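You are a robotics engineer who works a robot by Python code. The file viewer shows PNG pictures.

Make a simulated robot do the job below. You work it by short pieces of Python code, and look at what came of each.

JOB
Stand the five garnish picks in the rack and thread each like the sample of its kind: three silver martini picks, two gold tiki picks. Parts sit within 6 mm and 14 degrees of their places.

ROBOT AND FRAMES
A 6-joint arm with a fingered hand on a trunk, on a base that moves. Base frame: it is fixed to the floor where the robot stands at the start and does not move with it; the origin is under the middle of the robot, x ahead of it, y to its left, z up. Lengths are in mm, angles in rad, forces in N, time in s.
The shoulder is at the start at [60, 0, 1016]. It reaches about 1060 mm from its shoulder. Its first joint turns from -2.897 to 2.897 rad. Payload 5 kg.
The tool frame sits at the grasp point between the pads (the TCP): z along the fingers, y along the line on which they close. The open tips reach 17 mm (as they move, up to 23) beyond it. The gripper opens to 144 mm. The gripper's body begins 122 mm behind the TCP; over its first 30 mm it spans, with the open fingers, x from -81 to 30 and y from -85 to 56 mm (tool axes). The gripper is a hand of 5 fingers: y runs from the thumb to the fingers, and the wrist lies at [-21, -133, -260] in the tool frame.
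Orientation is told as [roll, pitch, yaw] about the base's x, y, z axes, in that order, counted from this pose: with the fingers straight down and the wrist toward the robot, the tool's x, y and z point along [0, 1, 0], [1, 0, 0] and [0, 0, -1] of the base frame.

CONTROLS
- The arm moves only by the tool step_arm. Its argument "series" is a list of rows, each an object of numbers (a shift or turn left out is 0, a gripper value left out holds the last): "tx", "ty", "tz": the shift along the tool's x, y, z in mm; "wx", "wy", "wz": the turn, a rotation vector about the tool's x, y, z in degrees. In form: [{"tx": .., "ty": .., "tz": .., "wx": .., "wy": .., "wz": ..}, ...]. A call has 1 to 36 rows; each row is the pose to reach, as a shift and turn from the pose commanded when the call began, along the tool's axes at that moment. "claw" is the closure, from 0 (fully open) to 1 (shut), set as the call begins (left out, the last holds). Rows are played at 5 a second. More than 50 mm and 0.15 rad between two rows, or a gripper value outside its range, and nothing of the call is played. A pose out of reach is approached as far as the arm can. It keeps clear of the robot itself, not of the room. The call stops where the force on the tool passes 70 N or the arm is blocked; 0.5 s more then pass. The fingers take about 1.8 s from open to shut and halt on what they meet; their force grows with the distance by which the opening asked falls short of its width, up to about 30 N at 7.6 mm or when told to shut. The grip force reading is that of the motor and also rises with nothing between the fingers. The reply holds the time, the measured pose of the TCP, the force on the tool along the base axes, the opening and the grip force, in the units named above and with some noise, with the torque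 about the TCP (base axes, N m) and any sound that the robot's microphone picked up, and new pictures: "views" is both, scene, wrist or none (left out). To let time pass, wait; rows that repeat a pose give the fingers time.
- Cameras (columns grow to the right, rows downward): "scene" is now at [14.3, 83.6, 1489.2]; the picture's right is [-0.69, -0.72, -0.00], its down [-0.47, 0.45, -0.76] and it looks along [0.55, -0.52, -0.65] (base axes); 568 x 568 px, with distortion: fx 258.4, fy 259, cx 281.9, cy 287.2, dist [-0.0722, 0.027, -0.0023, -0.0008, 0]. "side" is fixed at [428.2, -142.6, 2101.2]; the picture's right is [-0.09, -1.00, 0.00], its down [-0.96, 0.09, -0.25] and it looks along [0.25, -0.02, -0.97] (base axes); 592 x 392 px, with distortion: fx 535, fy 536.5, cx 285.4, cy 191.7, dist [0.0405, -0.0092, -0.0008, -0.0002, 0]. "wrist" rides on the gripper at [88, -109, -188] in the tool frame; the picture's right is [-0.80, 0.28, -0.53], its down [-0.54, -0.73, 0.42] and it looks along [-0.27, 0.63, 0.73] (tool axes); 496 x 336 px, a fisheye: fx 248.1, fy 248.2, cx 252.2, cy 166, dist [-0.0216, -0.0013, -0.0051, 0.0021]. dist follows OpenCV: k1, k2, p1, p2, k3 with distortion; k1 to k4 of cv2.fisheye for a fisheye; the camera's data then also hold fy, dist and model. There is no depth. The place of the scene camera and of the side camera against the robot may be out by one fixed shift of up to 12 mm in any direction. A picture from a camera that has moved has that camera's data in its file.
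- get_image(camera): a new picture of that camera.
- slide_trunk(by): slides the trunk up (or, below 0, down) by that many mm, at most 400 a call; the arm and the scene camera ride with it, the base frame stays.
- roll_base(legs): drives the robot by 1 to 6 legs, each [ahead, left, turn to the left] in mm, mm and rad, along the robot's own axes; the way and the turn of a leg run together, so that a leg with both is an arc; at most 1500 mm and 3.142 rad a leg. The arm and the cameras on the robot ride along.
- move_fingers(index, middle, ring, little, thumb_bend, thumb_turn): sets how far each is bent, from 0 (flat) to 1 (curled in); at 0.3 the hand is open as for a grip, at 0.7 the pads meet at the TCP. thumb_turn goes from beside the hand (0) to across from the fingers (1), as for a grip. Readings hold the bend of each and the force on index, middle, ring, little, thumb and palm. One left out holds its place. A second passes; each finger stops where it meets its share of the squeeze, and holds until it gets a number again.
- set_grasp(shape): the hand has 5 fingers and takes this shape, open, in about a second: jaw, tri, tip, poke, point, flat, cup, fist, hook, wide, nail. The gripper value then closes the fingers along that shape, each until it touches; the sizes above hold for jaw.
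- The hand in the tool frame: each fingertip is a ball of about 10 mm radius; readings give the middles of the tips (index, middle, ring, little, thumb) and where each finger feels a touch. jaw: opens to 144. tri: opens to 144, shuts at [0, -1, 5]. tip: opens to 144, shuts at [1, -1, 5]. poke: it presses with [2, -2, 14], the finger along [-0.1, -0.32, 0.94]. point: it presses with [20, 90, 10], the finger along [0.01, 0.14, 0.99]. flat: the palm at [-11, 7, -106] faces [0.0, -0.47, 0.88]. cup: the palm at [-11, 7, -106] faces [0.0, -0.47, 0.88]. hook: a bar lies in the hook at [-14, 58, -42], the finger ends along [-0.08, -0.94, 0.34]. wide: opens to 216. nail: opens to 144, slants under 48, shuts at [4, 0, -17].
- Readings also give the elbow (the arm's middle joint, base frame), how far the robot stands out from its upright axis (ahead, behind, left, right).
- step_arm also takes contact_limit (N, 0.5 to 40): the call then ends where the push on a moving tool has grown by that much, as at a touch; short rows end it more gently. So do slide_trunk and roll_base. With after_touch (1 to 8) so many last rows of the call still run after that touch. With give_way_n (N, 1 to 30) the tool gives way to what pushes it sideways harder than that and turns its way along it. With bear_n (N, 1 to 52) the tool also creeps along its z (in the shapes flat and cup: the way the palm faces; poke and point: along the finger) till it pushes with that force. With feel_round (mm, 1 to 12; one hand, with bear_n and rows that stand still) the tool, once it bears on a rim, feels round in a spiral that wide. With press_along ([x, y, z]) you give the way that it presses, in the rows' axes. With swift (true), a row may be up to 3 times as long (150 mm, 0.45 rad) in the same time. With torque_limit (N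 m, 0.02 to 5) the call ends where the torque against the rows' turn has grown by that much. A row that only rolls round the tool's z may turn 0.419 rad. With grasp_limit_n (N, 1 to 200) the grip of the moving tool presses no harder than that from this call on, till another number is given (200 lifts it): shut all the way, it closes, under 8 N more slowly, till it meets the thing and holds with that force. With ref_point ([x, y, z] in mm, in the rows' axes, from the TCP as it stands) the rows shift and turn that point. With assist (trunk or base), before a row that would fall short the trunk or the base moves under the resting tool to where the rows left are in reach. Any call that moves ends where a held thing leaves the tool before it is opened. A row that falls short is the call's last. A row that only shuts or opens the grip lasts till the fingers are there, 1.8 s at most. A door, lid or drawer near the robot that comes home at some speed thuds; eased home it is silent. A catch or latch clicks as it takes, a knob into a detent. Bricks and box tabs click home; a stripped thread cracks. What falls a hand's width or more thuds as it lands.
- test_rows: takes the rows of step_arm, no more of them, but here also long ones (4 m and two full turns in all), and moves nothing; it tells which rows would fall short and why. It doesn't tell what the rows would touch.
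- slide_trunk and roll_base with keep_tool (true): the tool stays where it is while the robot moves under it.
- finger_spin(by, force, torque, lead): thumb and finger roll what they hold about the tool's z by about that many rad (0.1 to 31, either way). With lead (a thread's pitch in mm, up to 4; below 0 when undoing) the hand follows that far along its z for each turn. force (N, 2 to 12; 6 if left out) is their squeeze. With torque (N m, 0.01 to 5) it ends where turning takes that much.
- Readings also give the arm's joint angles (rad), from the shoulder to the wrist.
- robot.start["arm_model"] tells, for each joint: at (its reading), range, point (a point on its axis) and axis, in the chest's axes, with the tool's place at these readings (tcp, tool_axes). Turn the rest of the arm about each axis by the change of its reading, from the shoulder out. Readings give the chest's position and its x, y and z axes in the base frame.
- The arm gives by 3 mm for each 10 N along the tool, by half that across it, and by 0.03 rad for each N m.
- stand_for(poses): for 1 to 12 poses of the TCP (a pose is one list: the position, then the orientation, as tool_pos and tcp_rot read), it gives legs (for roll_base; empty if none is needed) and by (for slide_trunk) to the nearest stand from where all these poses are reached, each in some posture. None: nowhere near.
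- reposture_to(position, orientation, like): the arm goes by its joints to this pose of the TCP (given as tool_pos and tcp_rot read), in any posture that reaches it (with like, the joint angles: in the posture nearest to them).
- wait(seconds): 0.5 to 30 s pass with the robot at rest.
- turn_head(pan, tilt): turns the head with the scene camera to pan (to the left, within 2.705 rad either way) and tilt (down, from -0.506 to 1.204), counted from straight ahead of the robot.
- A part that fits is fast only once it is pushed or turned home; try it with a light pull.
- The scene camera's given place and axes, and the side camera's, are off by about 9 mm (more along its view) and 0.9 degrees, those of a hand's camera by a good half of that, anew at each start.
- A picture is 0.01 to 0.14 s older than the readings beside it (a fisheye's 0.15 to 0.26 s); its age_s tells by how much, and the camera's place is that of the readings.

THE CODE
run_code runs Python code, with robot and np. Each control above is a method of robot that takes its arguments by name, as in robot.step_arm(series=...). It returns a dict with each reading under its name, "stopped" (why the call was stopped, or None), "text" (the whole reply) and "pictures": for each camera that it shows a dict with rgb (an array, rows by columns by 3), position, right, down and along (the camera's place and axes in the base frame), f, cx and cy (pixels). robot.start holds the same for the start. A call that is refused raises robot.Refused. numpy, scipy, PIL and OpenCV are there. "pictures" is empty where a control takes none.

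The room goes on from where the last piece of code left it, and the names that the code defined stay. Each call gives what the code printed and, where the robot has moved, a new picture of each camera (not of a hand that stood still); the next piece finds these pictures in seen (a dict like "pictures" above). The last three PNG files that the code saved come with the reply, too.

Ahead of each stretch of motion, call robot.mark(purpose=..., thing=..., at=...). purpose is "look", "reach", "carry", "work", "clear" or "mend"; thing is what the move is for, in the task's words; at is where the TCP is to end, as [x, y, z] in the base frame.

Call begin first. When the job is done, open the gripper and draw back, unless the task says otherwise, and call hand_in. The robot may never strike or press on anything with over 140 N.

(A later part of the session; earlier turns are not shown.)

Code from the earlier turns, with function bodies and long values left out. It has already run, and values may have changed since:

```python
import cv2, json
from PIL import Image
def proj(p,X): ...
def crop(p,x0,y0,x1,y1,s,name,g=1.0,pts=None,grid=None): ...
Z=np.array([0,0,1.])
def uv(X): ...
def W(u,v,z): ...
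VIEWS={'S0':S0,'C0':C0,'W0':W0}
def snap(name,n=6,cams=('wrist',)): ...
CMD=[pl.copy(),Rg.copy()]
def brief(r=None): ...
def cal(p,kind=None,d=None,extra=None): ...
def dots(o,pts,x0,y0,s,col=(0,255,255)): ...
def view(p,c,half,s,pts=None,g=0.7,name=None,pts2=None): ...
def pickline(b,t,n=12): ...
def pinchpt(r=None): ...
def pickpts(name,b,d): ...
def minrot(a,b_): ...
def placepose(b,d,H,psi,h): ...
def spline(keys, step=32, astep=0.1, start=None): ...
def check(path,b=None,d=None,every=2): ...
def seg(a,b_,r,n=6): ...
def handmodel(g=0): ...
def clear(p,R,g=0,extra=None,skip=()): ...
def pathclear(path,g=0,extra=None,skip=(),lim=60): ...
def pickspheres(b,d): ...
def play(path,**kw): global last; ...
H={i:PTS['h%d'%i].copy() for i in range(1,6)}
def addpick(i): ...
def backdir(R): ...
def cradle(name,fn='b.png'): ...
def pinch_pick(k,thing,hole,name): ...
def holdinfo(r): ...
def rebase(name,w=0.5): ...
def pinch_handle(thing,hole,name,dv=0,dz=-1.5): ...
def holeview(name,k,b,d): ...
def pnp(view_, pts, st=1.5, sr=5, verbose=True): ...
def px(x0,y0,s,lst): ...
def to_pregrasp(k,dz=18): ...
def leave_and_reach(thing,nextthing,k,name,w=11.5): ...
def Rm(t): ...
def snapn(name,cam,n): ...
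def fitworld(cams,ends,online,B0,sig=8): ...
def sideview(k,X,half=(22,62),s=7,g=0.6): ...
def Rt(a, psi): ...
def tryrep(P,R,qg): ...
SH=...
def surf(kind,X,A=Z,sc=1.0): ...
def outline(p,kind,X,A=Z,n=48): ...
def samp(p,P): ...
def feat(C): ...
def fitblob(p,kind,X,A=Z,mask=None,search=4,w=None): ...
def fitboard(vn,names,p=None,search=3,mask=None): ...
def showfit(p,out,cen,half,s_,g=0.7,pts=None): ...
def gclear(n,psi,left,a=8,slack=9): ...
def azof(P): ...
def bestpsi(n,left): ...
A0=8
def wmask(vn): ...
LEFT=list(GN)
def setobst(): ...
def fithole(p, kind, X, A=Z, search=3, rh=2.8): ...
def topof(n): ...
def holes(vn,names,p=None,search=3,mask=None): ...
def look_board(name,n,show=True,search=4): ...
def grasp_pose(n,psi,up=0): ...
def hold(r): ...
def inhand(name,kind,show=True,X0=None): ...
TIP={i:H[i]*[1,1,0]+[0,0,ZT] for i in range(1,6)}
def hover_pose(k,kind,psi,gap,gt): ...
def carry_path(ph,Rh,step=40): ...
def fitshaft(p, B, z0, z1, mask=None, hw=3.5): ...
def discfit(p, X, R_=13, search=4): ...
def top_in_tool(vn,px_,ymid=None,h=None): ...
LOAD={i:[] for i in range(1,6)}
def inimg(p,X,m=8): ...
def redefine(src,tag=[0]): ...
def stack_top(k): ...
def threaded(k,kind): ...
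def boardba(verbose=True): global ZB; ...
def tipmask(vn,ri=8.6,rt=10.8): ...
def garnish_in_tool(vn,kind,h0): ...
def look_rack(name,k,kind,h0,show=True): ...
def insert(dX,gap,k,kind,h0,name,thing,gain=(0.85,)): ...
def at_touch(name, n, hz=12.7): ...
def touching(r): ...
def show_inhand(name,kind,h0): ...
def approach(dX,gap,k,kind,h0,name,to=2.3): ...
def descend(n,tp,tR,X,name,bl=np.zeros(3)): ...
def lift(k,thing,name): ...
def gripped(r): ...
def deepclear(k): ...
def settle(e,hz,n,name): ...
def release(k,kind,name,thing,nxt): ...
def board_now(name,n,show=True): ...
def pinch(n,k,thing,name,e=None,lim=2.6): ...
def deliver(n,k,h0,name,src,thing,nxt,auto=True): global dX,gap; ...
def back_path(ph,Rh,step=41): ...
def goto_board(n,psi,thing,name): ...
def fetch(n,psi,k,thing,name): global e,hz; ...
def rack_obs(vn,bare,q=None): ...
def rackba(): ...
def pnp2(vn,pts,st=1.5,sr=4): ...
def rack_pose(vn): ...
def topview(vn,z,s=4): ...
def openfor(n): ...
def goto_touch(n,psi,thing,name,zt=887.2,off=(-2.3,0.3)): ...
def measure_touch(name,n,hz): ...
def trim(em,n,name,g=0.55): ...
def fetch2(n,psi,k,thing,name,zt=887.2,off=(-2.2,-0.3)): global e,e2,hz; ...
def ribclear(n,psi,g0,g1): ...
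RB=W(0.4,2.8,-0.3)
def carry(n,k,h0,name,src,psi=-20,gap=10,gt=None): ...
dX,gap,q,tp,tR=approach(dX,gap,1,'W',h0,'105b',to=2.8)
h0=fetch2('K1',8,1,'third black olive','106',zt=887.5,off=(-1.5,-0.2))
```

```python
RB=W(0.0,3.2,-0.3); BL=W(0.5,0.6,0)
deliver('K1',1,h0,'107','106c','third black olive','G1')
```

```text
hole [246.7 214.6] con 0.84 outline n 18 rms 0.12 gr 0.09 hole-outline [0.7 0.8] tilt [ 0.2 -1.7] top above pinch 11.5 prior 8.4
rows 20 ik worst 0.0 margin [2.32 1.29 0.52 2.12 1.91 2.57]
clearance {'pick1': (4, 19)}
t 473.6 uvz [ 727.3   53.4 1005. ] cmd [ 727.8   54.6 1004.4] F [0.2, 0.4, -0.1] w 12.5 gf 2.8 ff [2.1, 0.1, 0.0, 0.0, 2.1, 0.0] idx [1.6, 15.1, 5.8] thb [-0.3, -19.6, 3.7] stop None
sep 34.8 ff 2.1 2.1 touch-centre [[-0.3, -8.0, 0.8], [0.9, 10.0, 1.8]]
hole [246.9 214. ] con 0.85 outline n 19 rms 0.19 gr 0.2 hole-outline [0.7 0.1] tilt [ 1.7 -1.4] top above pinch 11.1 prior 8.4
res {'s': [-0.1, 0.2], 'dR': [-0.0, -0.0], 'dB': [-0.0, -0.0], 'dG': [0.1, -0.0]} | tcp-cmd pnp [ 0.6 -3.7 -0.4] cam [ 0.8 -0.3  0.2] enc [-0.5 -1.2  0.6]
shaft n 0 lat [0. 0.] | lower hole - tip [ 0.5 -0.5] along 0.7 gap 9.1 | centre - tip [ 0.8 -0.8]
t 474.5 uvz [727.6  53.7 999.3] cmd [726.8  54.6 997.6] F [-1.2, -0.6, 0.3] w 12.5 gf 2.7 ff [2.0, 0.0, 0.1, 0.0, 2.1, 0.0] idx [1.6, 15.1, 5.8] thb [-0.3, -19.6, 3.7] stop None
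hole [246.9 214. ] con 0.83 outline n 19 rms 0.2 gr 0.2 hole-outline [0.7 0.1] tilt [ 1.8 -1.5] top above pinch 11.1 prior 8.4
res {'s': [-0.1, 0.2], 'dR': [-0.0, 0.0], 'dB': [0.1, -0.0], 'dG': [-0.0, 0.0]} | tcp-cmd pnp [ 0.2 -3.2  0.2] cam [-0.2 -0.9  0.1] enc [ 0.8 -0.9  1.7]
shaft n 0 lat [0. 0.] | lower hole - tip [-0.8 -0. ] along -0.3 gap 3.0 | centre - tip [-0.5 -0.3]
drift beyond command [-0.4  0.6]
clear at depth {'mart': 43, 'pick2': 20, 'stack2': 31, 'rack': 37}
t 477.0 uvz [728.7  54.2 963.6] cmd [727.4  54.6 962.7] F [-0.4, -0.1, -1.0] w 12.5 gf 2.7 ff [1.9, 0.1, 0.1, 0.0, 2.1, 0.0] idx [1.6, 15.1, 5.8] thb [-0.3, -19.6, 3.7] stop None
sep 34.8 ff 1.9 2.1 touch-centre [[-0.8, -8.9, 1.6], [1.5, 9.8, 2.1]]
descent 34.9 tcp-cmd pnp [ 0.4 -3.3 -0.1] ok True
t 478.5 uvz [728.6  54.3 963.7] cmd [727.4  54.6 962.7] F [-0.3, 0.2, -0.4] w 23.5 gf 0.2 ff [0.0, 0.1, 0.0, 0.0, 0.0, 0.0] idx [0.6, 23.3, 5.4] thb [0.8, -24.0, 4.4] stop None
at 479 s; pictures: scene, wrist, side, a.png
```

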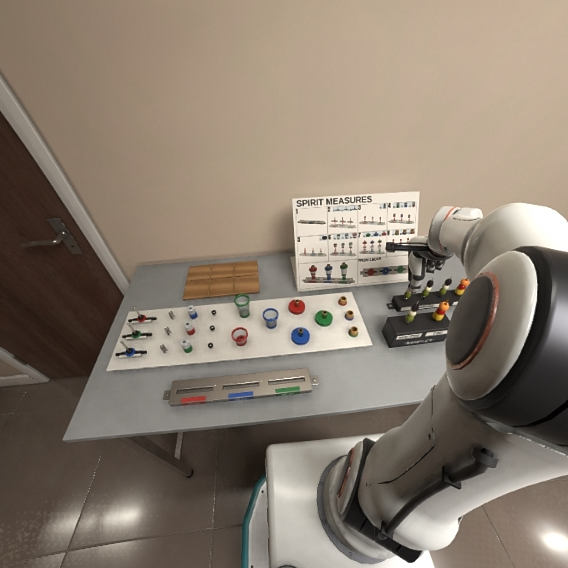

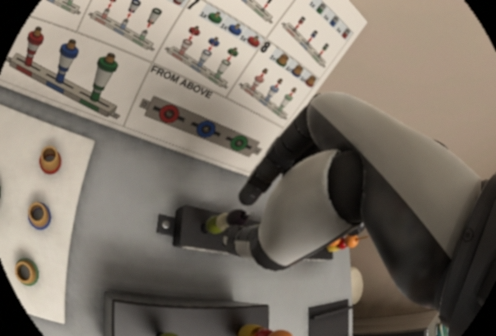

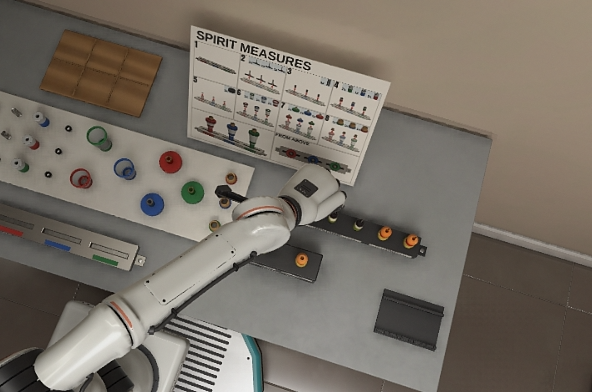

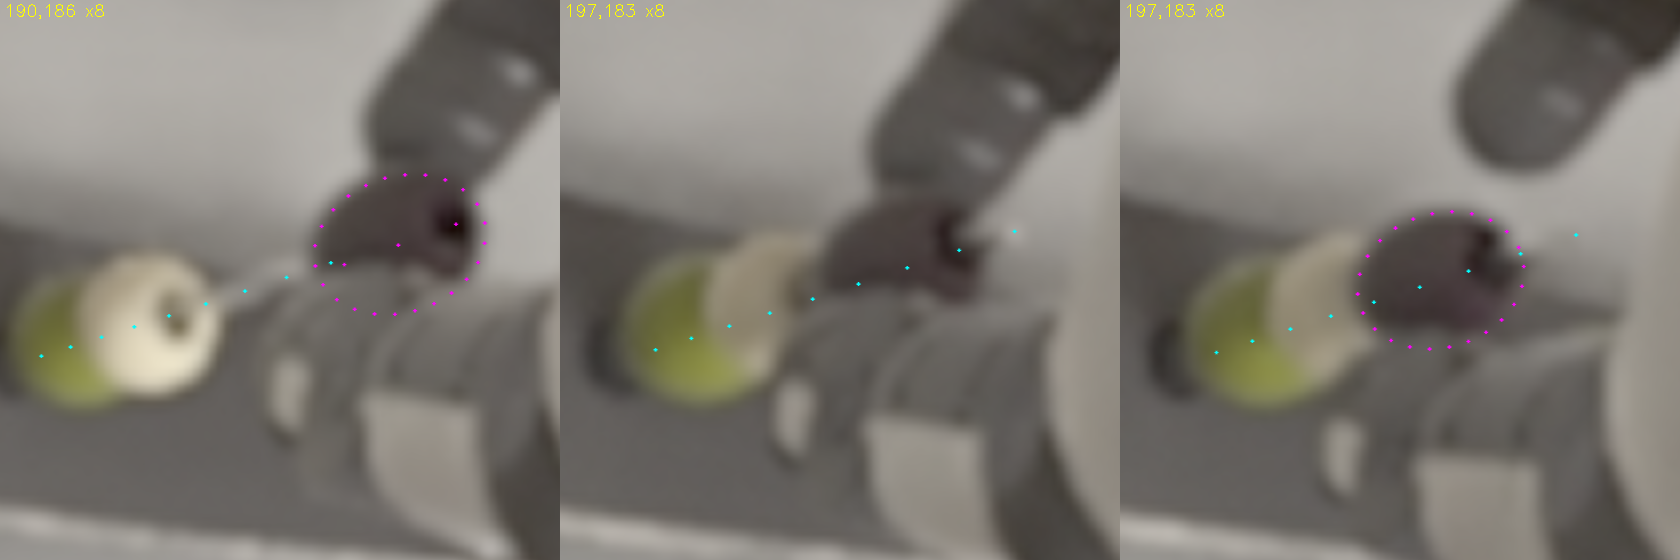

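```python
p0,R0=CMD[0].copy(),CMD[1].copy(); Y=uv(p0)[0]; pe=W(640,300,1100); Re=Rt(A0,-15)
path=spline([(W(Y[0],Y[1],1010),R0),(W(Y[0]-8,Y[1]+60,1060),R0),(pe,Re)],step=36)
check(path)
for i,(p,R) in enumerate(path):
    g=min(72,13+ (i+1)*0.2*45); o=clear(p,R,g); k_=min((k for k in o if k not in('pick1','stack1')),key=o.get); print(i,uv(p)[0].round(0),round(g),k_,round(o[k_]),'own',round(o['pick1']),end=' | ')
robot.mark(purpose='clear',thing='the threaded picks',at=[float(x) for x in pe])
r=play(path,claw=0.0); print(); brief(r)
snap('108',8); snapn('108','scene',10); snapn('108','side',8)
pc=cal(VIEWS['C108']); s=cal(VIEWS['S108']); pw=cal(VIEWS['W108'])
a=view(pc,proj(pc,H[3]+[0,0,20])[0]+[-3,5],58,8,g=0.75); c=view(s,proj(s,H[3])[0]+[-25,12],103,4.5,g=0.7)
Image.fromarray(np.hstack([a[:926,:926],c[:926,:926]])).save('a.png')
```

```text
rows 12 ik worst 0.0 margin [2.33 0.93 0.42 2.18 1.73 2.59]
0 [727.  55. 972.] 22 stack2 39 own 19 | 1 [727.  55. 998.] 31 marttip 49 own 30 | 2 [ 727.   61. 1025.] 40 mart 51 own 50 | 3 [ 725.   90. 1048.] 49 mart 45 own 72 | 4 [ 717.  120. 1062.] 58 marttip 45 own 92 | 5 [ 706.  146. 1072.] 67 marttip 59 own 110 | 6 [ 694.  174. 1081.] 72 marttip 85 own 130 | 7 [ 682.  203. 1089.] 72 marttip 113 own 154 | 8 [ 669.  233. 1095.] 72 mart 143 own 181 | 9 [ 655.  266. 1099.] 72 marttip 160 own 210 | 10 [ 644.  291. 1100.] 72 marttip 176 own 234 | 11 [ 640.  300. 1100.] 72 marttip 181 own 243 | 
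t 482.1 uvz [ 639.9  298.  1099.7] cmd [ 640.  300. 1100.] F [-0.2, -0.3, 1.4] w 139.3 gf 0.1 ff [0.0, 0.0, 0.1, 0.0, 0.1, 0.0] idx [0.3, 80.3, 4.4] thb [-0.4, -83.2, 3.5] stop None
at 482 s; pictures: scene, wrist, side, a.png
```

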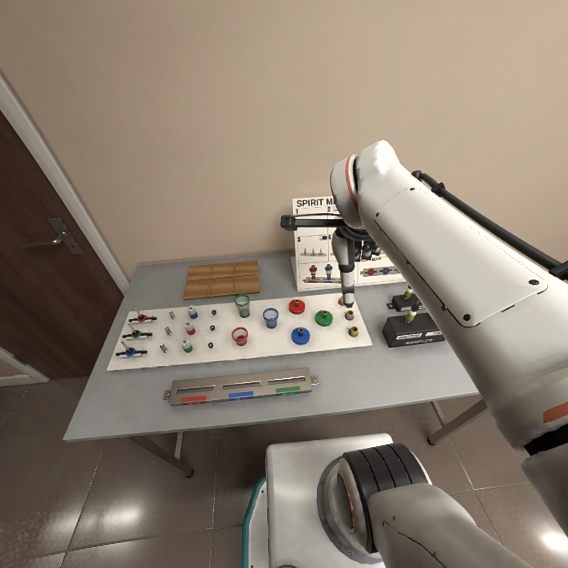

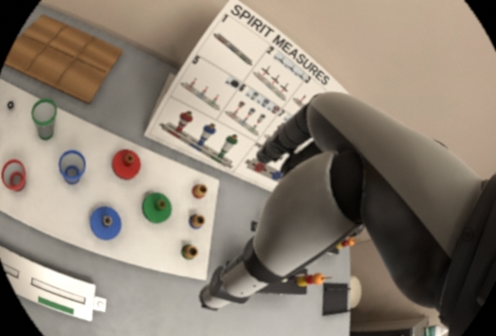

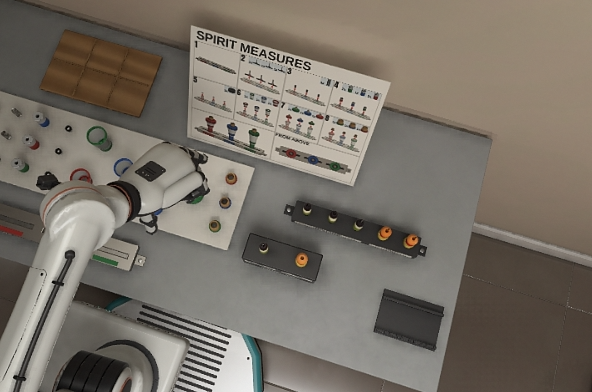

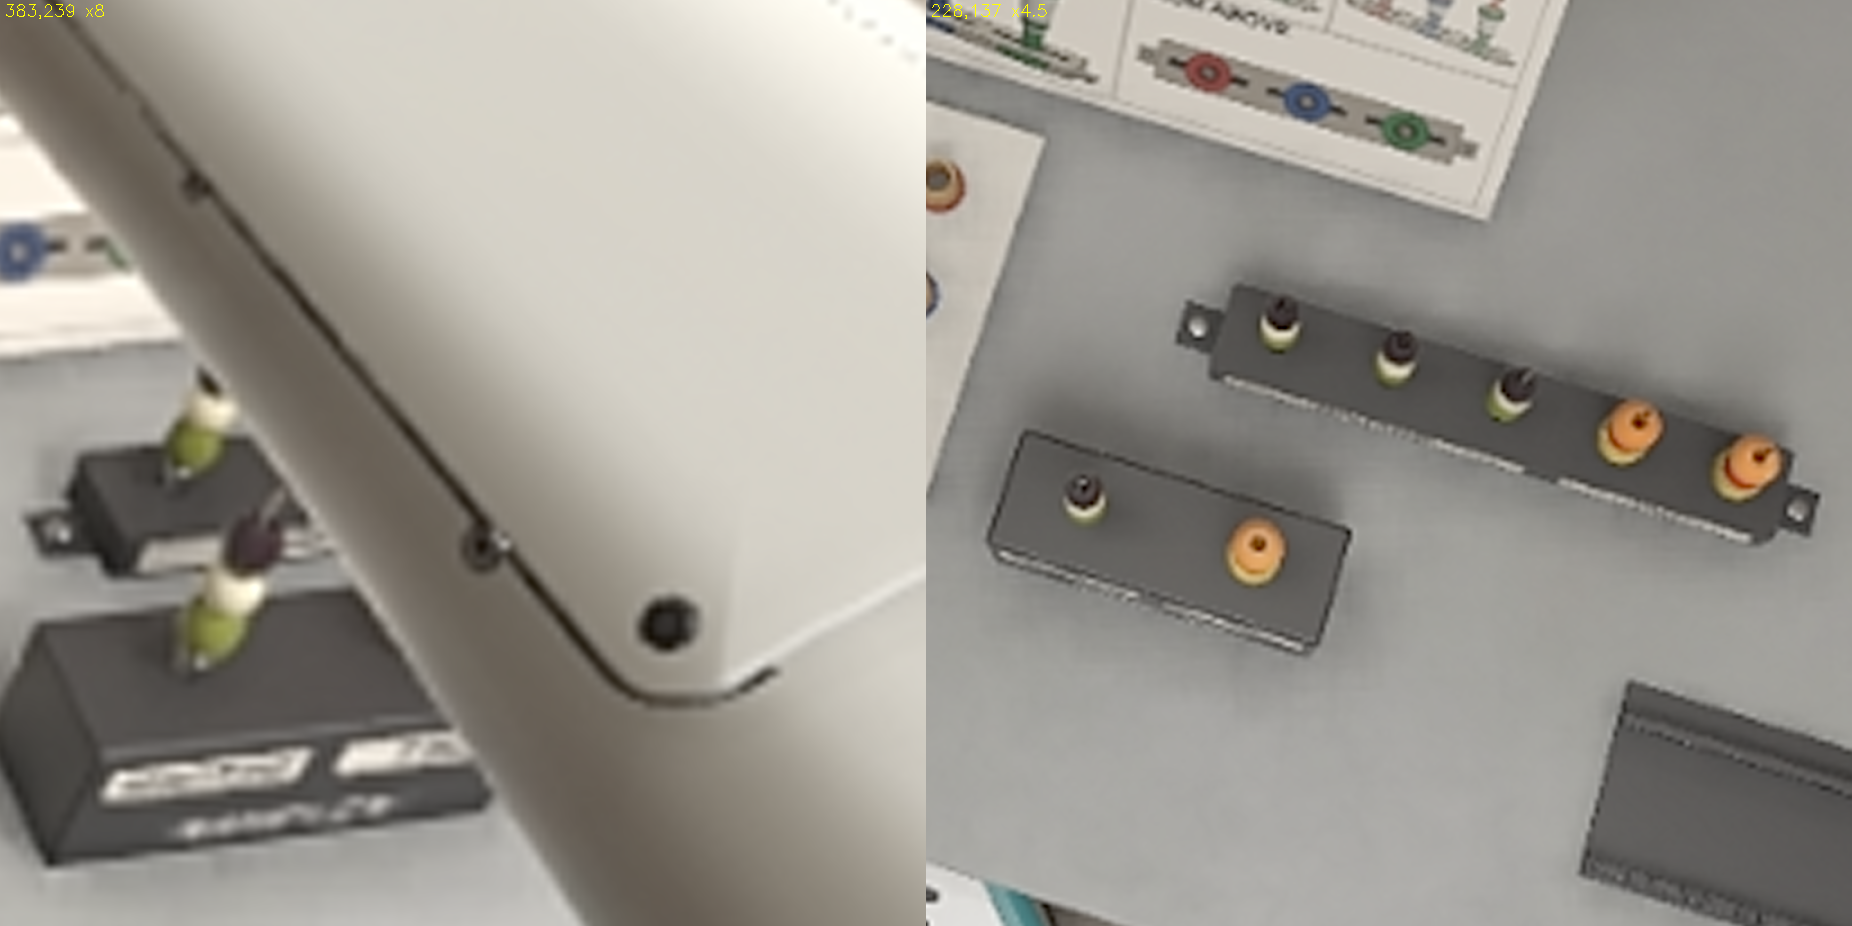

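```python
s=cal(VIEWS['S108']); print(LOAD)
# seat of each garnish, from the wrist picture taken right after its release
rel={(5,0):'W63',(5,1):'W72',(5,2):'W80',(4,0):'W85',(4,1):'W87d',(4,2):'W89d',(3,0):'W91d',(3,1):'W93d',(3,2):'W95d',(2,0):'W97d',(2,1):'W99d',(2,2):'W101d',(1,0):'W103d',(1,1):'W105d',(1,2):'W107d'}
for (k,j),vn in rel.items():
    kind=LOAD[k][j]; zc=900+sum(2*SH[x][1] for x in LOAD[k][:j])+SH[kind][1]; X=np.r_[H[k][:2],zc]
    o=rack_obs(vn,[i for i in range(1,k)])[3]; q=pnp2(vn,[(a[0],a[1],a[2],a[3]*0.7) for a in o.values()])[0]
    f=fitblob(q,kind,X,mask=tipmask(vn),search=4); c_=proj(q,X)[0]; t=proj(q,X+Z)[0]-c_; d_=f['uv']-c_
    print(k,kind,'height off %.1f mm'%(d_@t/(t@t)),'sideways %.1f px'%(d_@np.array([-t[1],t[0]])/np.linalg.norm(t)))
pts=np.vstack([outline(s,LOAD[k][2],np.r_[H[k][:2],stack_top(k)-SH[LOAD[k][2]][1]])[0][::3] for k in range(1,6)])
a=crop(s,290,190,425,260,8,None,0.6); dots(a,pts,290,190,8,(255,0,255)); dots(a,proj(s,np.array([TIP[k] for k in range(1,6)])),290,190,8)
A_=np.asarray(VIEWS['S0']['rgb'],float); B_=np.asarray(VIEWS['S108']['rgb'],float); C_=np.asarray(VIEWS['S94']['rgb'],float)
g=lambda I:cv2.GaussianBlur(I/np.median(I[20:100,420:560]),(0,0),0.8); D_=np.minimum(np.abs(g(A_)-g(B_)).max(-1),np.abs(g(A_)-g(C_)).max(-1))
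D_=cv2.resize(np.clip(D_*400,0,255).astype(np.uint8),(1080,715)); Image.fromarray(np.vstack([a,np.dstack([D_]*3)])).save('a.png')
```

```text
{1: ['G', 'W', 'K'], 2: ['G', 'W', 'K'], 3: ['G', 'W', 'K'], 4: ['Y', 'R', 'O'], 5: ['Y', 'R', 'O']}
5 Y height off 0.2 mm sideways 0.1 px
5 R height off -1.1 mm sideways 1.0 px
5 O height off -2.4 mm sideways 0.1 px
4 Y height off 1.7 mm sideways 0.4 px
4 R height off -0.1 mm sideways 0.9 px
4 O height off -2.0 mm sideways 1.0 px
3 G height off -0.8 mm sideways -0.0 px
3 W height off -0.4 mm sideways -0.1 px
3 K height off -1.0 mm sideways -0.2 px
2 G height off 0.9 mm sideways -0.4 px
2 W height off -0.3 mm sideways 0.8 px
2 K height off -0.4 mm sideways -0.7 px
1 G height off 0.5 mm sideways -0.2 px
1 W height off -0.6 mm sideways 0.5 px
1 K height off -0.9 mm sideways -0.5 px
at 482 s; pictures: a.png
```

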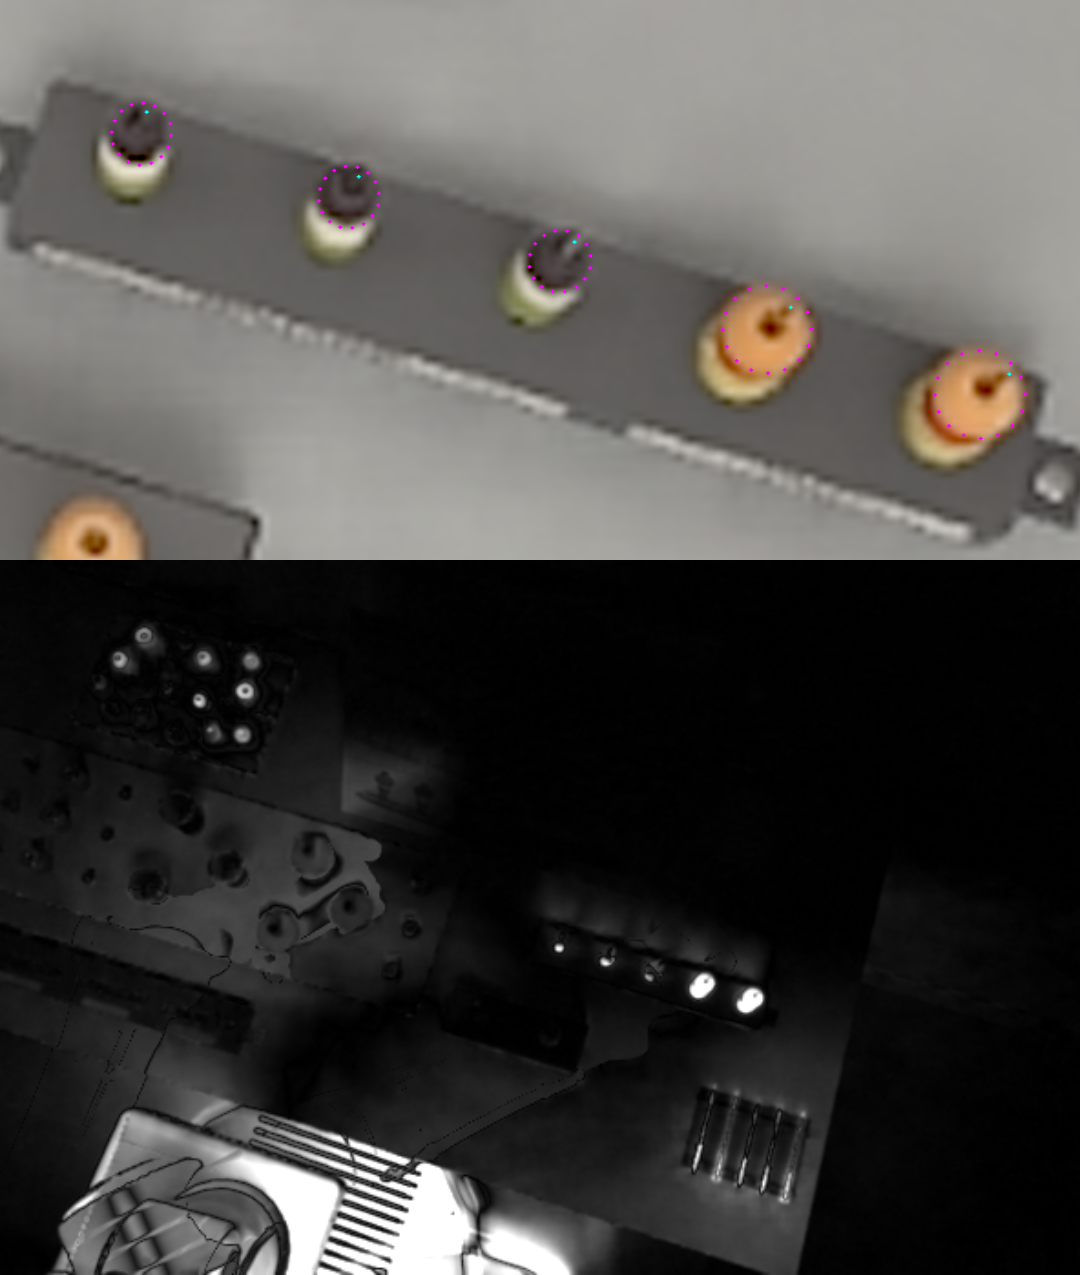

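Request:
hand_in()

```text
Handed in.
```

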